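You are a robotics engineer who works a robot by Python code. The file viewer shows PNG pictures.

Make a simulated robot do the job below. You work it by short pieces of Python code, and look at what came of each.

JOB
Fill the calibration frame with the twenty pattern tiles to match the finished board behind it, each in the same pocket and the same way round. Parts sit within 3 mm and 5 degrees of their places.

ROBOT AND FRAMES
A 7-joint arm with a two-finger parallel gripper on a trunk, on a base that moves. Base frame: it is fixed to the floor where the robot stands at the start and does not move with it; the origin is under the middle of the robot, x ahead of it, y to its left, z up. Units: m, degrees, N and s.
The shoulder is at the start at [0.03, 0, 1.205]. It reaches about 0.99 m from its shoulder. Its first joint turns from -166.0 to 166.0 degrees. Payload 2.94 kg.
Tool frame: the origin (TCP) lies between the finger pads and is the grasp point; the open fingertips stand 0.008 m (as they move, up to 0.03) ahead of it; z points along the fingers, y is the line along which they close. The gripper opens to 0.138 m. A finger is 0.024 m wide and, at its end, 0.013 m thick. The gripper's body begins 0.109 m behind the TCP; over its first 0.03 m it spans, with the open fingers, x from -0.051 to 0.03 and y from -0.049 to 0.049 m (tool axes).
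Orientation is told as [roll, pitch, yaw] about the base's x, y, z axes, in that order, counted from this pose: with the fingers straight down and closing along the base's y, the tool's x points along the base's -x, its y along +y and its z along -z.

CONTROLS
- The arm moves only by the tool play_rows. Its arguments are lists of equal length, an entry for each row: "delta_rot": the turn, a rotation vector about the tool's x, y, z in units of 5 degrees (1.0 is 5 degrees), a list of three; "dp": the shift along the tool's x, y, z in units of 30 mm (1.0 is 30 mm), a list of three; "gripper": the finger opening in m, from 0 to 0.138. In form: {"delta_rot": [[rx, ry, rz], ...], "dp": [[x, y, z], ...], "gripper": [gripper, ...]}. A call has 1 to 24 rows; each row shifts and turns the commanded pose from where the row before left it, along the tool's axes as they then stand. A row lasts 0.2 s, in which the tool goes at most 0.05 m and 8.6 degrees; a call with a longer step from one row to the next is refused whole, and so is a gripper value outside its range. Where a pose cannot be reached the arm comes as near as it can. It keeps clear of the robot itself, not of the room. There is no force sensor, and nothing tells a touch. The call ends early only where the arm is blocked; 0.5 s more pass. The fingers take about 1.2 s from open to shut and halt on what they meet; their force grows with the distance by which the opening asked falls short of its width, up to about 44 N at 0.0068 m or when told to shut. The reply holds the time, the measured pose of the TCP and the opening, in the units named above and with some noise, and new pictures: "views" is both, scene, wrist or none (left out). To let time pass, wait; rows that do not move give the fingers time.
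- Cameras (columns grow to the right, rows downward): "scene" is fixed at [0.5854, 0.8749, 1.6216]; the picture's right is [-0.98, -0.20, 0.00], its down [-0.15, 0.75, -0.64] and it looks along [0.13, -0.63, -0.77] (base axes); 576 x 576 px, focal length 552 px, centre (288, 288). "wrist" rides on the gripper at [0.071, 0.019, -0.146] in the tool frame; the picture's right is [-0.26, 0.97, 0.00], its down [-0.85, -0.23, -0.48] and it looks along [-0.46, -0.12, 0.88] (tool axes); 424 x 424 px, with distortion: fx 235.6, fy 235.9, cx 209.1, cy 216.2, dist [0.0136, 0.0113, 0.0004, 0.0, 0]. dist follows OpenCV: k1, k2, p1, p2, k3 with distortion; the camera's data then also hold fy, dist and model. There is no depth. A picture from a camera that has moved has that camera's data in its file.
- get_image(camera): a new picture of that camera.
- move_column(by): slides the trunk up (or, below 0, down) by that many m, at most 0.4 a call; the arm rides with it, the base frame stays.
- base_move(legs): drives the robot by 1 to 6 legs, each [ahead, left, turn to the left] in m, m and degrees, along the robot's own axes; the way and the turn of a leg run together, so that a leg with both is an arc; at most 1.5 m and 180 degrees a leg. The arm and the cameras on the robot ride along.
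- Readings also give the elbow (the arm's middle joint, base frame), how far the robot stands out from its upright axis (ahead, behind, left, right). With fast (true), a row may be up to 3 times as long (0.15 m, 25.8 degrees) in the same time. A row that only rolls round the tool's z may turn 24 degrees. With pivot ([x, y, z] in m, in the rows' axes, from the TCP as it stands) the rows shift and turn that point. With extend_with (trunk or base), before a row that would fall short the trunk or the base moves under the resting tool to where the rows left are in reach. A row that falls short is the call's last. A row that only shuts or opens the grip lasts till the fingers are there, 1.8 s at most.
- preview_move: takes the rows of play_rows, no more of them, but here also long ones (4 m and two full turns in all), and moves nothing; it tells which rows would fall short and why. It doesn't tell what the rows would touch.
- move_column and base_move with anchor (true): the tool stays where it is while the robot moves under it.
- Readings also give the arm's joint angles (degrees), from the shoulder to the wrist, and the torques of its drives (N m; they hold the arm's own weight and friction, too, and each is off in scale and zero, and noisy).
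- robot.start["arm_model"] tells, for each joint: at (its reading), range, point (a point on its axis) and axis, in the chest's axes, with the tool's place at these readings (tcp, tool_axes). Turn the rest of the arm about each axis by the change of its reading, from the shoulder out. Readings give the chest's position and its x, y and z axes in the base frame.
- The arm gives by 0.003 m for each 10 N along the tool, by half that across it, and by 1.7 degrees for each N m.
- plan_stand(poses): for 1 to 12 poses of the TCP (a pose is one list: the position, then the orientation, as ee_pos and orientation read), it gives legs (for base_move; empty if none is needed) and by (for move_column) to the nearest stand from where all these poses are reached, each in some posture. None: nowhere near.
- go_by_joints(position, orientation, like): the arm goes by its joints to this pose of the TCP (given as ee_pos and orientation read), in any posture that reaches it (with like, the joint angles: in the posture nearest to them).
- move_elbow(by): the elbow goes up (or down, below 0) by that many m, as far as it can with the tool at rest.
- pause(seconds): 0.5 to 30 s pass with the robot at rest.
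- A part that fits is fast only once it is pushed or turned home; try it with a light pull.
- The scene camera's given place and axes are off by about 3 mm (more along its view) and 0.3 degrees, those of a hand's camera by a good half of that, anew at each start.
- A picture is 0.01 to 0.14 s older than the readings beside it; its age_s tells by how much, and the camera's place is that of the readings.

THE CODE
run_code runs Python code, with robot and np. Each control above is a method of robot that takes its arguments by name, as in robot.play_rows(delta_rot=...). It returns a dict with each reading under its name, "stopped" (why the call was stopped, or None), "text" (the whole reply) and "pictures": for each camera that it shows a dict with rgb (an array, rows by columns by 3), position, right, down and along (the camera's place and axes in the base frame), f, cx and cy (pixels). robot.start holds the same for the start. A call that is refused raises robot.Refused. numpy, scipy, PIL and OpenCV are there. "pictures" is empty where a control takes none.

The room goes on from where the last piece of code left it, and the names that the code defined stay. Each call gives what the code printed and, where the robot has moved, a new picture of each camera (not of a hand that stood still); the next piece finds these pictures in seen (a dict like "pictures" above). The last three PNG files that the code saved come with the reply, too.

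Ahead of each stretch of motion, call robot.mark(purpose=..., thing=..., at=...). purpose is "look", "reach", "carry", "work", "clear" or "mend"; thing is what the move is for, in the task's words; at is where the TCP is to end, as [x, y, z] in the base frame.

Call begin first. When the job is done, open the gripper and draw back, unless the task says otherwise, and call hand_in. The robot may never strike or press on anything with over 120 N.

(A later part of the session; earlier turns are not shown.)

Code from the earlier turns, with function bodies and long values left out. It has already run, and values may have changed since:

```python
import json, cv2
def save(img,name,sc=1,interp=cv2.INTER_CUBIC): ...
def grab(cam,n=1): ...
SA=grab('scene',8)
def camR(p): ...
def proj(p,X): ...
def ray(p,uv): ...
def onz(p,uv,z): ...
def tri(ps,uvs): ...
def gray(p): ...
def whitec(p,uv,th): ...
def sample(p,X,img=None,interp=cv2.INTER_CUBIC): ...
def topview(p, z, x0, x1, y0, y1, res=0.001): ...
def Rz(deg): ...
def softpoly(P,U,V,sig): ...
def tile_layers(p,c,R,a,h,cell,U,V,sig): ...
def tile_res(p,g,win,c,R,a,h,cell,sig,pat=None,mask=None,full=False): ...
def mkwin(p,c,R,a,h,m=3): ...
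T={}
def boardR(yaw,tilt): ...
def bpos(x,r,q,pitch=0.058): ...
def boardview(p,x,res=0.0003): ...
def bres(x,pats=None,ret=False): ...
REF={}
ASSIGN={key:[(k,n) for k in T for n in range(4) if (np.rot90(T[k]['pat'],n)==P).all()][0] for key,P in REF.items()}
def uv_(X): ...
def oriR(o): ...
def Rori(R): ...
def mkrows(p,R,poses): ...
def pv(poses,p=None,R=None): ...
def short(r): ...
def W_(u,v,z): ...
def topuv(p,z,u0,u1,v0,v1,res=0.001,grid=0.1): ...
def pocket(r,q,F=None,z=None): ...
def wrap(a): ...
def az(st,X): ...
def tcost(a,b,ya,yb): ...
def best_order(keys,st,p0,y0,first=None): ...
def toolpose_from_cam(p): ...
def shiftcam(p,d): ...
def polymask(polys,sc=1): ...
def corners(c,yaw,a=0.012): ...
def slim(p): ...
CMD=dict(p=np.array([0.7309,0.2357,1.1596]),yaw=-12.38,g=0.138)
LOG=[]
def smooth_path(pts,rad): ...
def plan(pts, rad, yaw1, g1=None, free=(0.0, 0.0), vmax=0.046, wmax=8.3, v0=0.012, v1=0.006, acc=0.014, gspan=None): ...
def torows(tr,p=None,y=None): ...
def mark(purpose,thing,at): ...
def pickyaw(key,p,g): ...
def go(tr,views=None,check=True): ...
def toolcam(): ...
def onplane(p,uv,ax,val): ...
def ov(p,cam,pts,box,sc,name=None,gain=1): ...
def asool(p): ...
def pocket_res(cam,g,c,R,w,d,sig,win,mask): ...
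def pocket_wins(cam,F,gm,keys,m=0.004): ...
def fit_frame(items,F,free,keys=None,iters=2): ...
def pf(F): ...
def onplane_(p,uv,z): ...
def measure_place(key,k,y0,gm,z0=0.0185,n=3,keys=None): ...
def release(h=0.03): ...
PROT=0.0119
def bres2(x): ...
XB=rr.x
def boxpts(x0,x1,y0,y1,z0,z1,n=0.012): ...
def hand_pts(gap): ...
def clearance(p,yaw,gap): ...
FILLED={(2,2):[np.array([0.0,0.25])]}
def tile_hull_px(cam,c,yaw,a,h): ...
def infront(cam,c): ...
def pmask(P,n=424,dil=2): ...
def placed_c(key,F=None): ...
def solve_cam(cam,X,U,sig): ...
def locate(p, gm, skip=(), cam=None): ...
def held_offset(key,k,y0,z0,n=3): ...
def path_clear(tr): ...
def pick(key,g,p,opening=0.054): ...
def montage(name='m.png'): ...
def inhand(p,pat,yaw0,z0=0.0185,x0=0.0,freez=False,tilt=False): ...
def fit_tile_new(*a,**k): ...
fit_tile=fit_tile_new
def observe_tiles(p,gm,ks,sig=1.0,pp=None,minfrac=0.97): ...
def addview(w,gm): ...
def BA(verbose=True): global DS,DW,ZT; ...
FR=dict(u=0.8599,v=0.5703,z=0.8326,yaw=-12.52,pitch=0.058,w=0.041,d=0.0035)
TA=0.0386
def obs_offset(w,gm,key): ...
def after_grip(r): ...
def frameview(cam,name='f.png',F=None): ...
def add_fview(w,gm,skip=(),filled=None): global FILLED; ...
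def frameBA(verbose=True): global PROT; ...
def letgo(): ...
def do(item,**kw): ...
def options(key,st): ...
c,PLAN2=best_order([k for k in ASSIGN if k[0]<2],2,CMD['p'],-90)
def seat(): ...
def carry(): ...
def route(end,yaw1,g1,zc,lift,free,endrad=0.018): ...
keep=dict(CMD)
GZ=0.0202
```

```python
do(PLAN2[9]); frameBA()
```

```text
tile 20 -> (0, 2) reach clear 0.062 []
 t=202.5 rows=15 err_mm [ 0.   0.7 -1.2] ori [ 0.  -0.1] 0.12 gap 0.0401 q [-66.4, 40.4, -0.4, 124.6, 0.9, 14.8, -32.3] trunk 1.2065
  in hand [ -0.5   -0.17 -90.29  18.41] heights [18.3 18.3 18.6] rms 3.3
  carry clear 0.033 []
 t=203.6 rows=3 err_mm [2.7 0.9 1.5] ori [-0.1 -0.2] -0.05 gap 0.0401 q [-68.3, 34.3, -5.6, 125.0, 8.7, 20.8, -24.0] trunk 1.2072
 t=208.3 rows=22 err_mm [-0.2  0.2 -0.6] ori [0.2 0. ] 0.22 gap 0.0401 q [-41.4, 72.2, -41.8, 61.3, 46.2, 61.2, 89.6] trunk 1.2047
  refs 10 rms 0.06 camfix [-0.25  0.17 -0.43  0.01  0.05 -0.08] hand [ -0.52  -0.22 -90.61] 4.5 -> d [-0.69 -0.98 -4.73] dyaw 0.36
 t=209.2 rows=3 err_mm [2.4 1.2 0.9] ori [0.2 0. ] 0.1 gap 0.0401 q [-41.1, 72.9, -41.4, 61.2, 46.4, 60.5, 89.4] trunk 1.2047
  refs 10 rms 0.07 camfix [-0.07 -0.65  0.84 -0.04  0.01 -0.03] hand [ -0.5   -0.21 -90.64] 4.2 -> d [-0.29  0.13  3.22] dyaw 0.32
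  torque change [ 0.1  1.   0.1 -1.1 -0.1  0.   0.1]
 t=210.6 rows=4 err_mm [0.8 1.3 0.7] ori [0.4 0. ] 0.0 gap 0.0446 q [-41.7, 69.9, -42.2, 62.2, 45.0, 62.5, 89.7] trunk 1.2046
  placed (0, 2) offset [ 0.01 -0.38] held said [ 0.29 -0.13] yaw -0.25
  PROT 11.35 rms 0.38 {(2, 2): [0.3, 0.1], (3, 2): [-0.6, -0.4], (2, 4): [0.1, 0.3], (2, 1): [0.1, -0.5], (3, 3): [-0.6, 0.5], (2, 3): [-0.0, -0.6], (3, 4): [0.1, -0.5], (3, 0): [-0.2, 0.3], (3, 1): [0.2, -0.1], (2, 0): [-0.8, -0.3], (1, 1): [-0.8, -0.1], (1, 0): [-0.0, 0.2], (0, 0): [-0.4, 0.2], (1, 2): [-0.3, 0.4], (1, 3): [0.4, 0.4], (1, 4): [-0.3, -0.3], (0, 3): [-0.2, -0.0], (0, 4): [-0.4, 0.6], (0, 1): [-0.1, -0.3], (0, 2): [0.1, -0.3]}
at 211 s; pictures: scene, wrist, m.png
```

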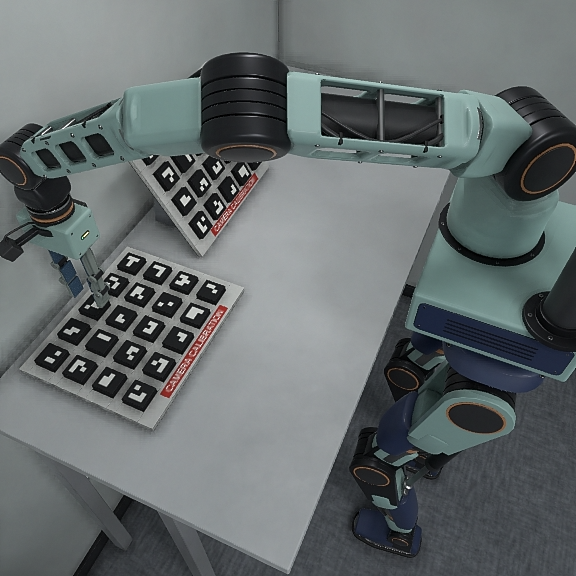

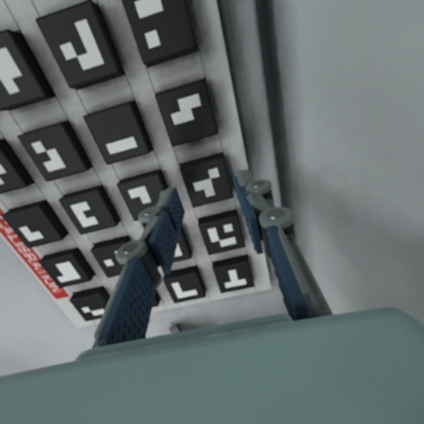

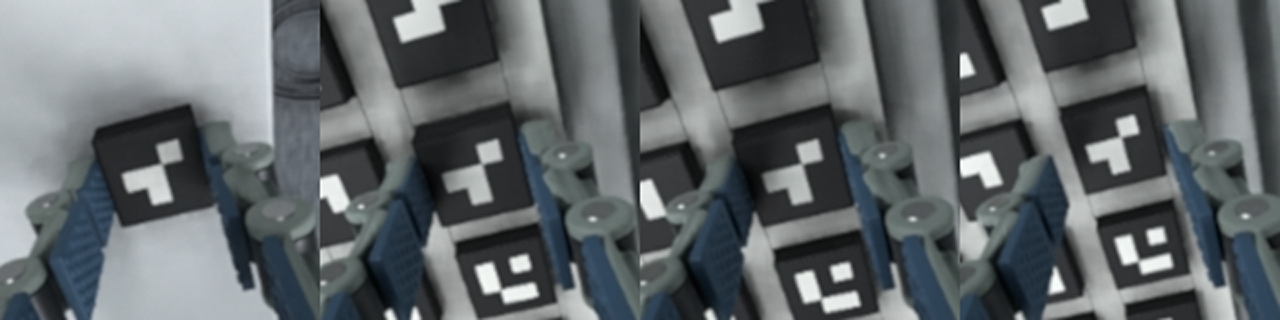

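```python
a=CMD['p'].copy(); end=W_(0.72,0.52,1.08)
tr=plan([a+[0,0,0.05],end],[(0.045,0.1)],CMD['yaw'],0.138,gspan=0.13)
print([round(float(clearance(*t)),3) for t in tr])
mark('clear','calibration frame',end); r=go(tr)
SF=grab('scene',4); WZ=grab('wrist',3)
sc=shiftcam(SF,DS); g=gray(SF); ok=0
for key in ASSIGN:
    c=pocket(*key,FR,FR['z']+PROT); t=fit_tile(sc,c,FR['yaw'],REF[key],sig=0.45,g=g,a=TA,h=PROT,m=1.5)
    win,mask=mkwin(sc,t['c'],Rz(t['yaw']),TA,PROT,1.5)
    res,co,_=tile_res(sc,g,win,t['c'],Rz(t['yaw']),TA,PROT,0.008,0.45,mask=mask,full=True)
    same=((co[8:]>90).reshape(3,3)==REF[key]).all(); ok+=same
    print(key,same,((t['c']-c)[:2]*1000).round(1),round(t['yaw']-FR['yaw'],1),'hand cam',FILLED[key][0].round(1))
print('matching',ok)
A=topuv(sc,FR['z']+PROT,0.715,0.995,0.405,0.735,0.0006,0); B=cv2.resize(np.clip(boardview(sc,XB,0.0006),0,255).astype(np.uint8),(A.shape[1],A.shape[0]))
B0=cv2.resize(np.clip(boardview(shiftcam(SA,DS),XB,0.0006),0,255).astype(np.uint8),(A.shape[1],A.shape[0]))
save(np.hstack([A,B0]),'cmp.png'); save(WZ['rgb'],'w.png',2.3)
save(np.hstack([SA['rgb'][50:440,10:290],SF['rgb'][50:440,10:290]]),'ba.png',2)
```

```text
[0.035, 0.048, 0.076, 0.067, 0.103, 0.139, 0.153, 0.163, 0.173, 0.178]
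 t=213.0 rows=10 err_mm [-1.  -0.1 -1.1] ori [0.1 0.1] 0.1 gap 0.1375 q [-78.5, 26.0, -63.2, 115.2, 28.5, 55.8, 90.8] trunk 1.205
(0, 0) True [ 0.5 -0.5] 0.1 hand cam [-0.4  0.2]
(0, 1) True [ 0.9 -1. ] -0.0 hand cam [-0.1 -0.3]
(0, 2) True [ 0.9 -1.1] -0.1 hand cam [ 0.1 -0.3]
(0, 3) True [ 0.6 -0.8] 0.0 hand cam [-0.2 -0. ]
(0, 4) True [ 0.4 -0.2] 0.1 hand cam [-0.4  0.6]
(1, 0) True [ 0.9 -0.6] 0.3 hand cam [-0.   0.2]
(1, 1) True [ 0.1 -0.8] 0.3 hand cam [-0.8 -0.1]
(1, 2) True [ 0.6 -0.3] 0.5 hand cam [-0.3  0.4]
(1, 3) True [ 1.2 -0.4] -0.1 hand cam [0.4 0.4]
(1, 4) True [ 0.3 -1.1] -0.0 hand cam [-0.3 -0.3]
(2, 0) True [ 0.2 -1.1] -0.3 hand cam [-0.8 -0.3]
(2, 1) True [ 1.  -1.4] -0.2 hand cam [ 0.1 -0.5]
(2, 2) True [ 1.2 -0.7] -0.1 hand cam [0.3 0.1]
(2, 3) True [ 0.8 -1.3] -0.0 hand cam [-0.  -0.6]
(2, 4) True [ 0.2 -0.2] -0.2 hand cam [0.1 0.3]
(3, 0) True [ 0.7 -0.6] -0.1 hand cam [-0.2  0.3]
(3, 1) True [ 1.2 -0.9] -0.1 hand cam [ 0.2 -0.1]
(3, 2) True [ 0.4 -1.1] -0.3 hand cam [-0.6 -0.4]
(3, 3) True [ 0.3 -0.2] 0.0 hand cam [-0.6  0.5]
(3, 4) True [ 0.9 -1.1] 0.1 hand cam [ 0.1 -0.5]
matching 20
at 213 s; pictures: scene, wrist, cmp.png, w.png, ba.png
```

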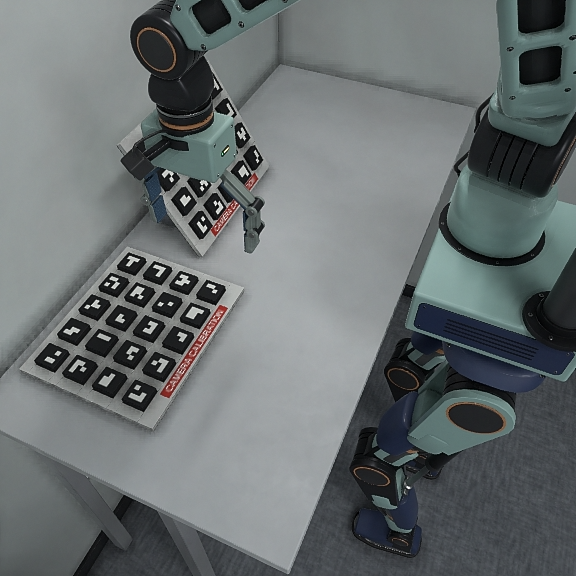

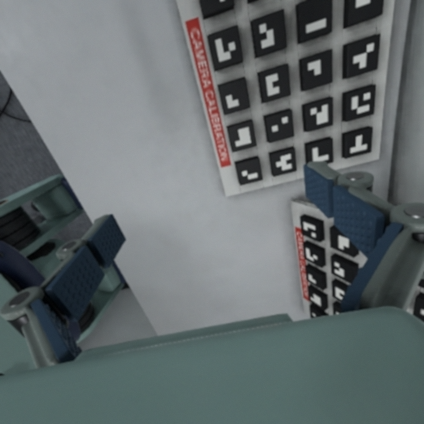

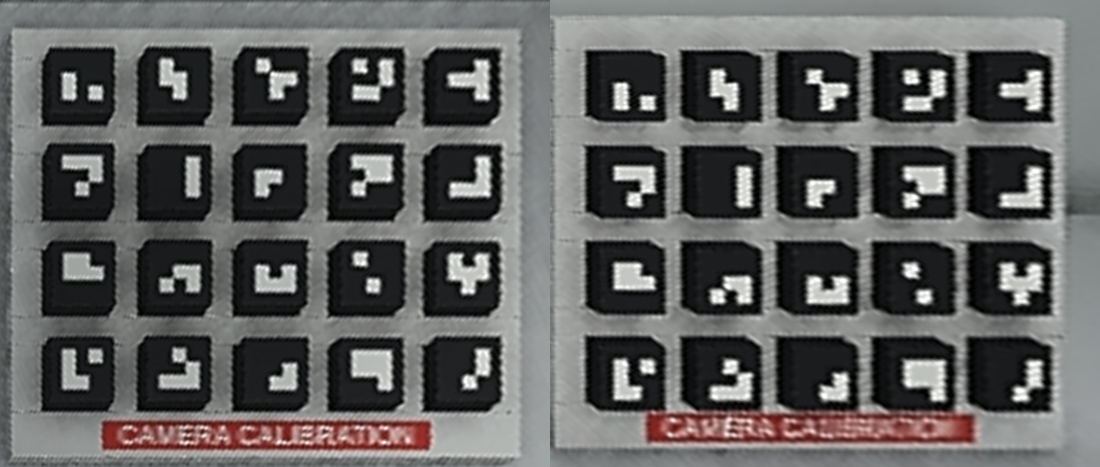

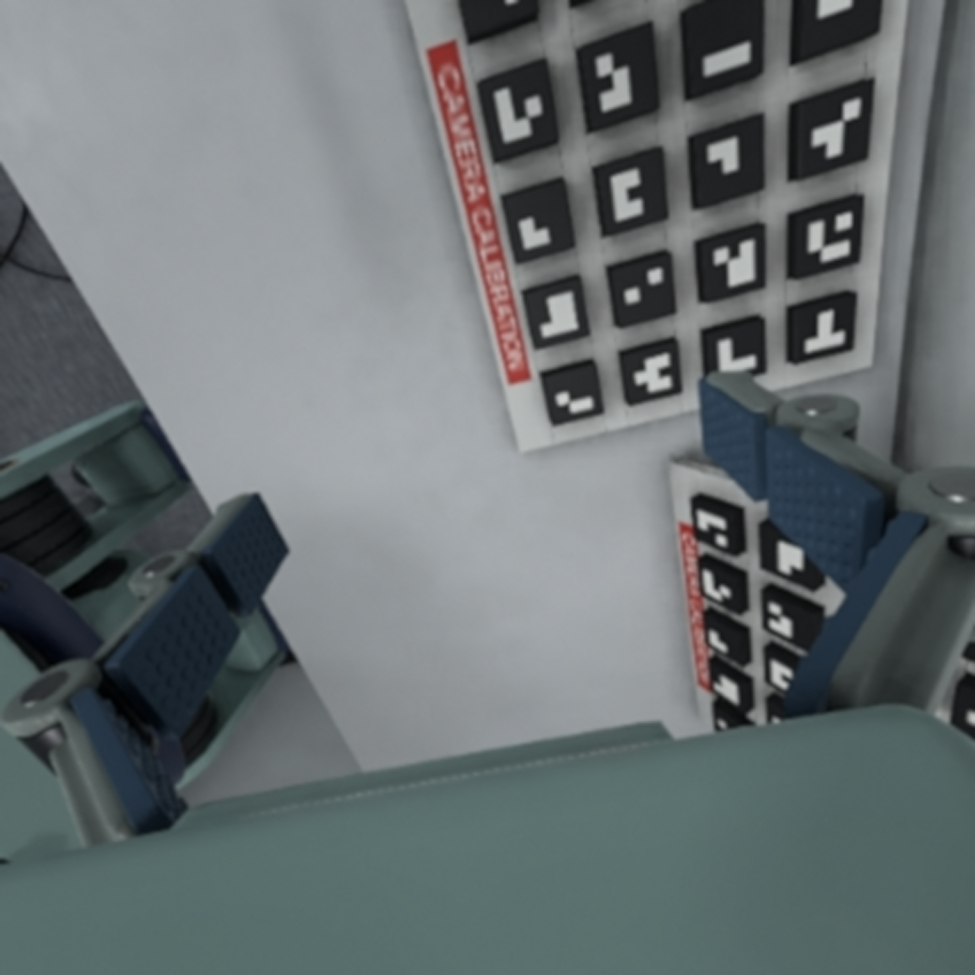

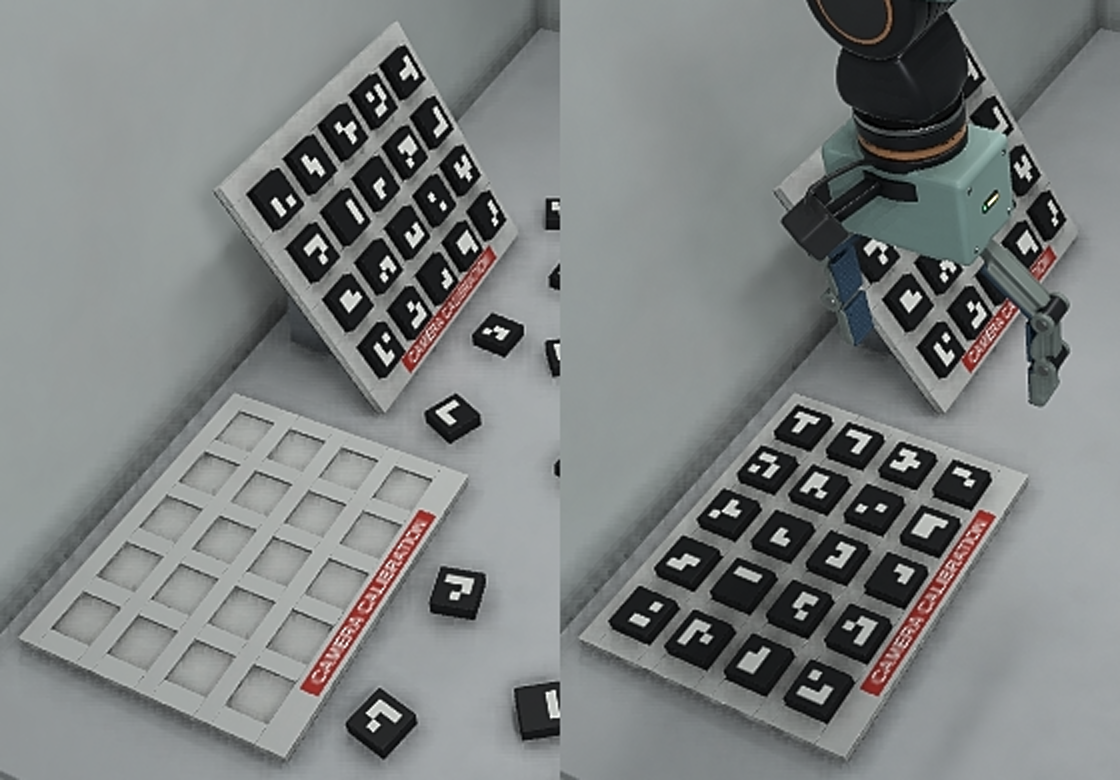

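Request:
hand_in()

```text
Handed in.
```

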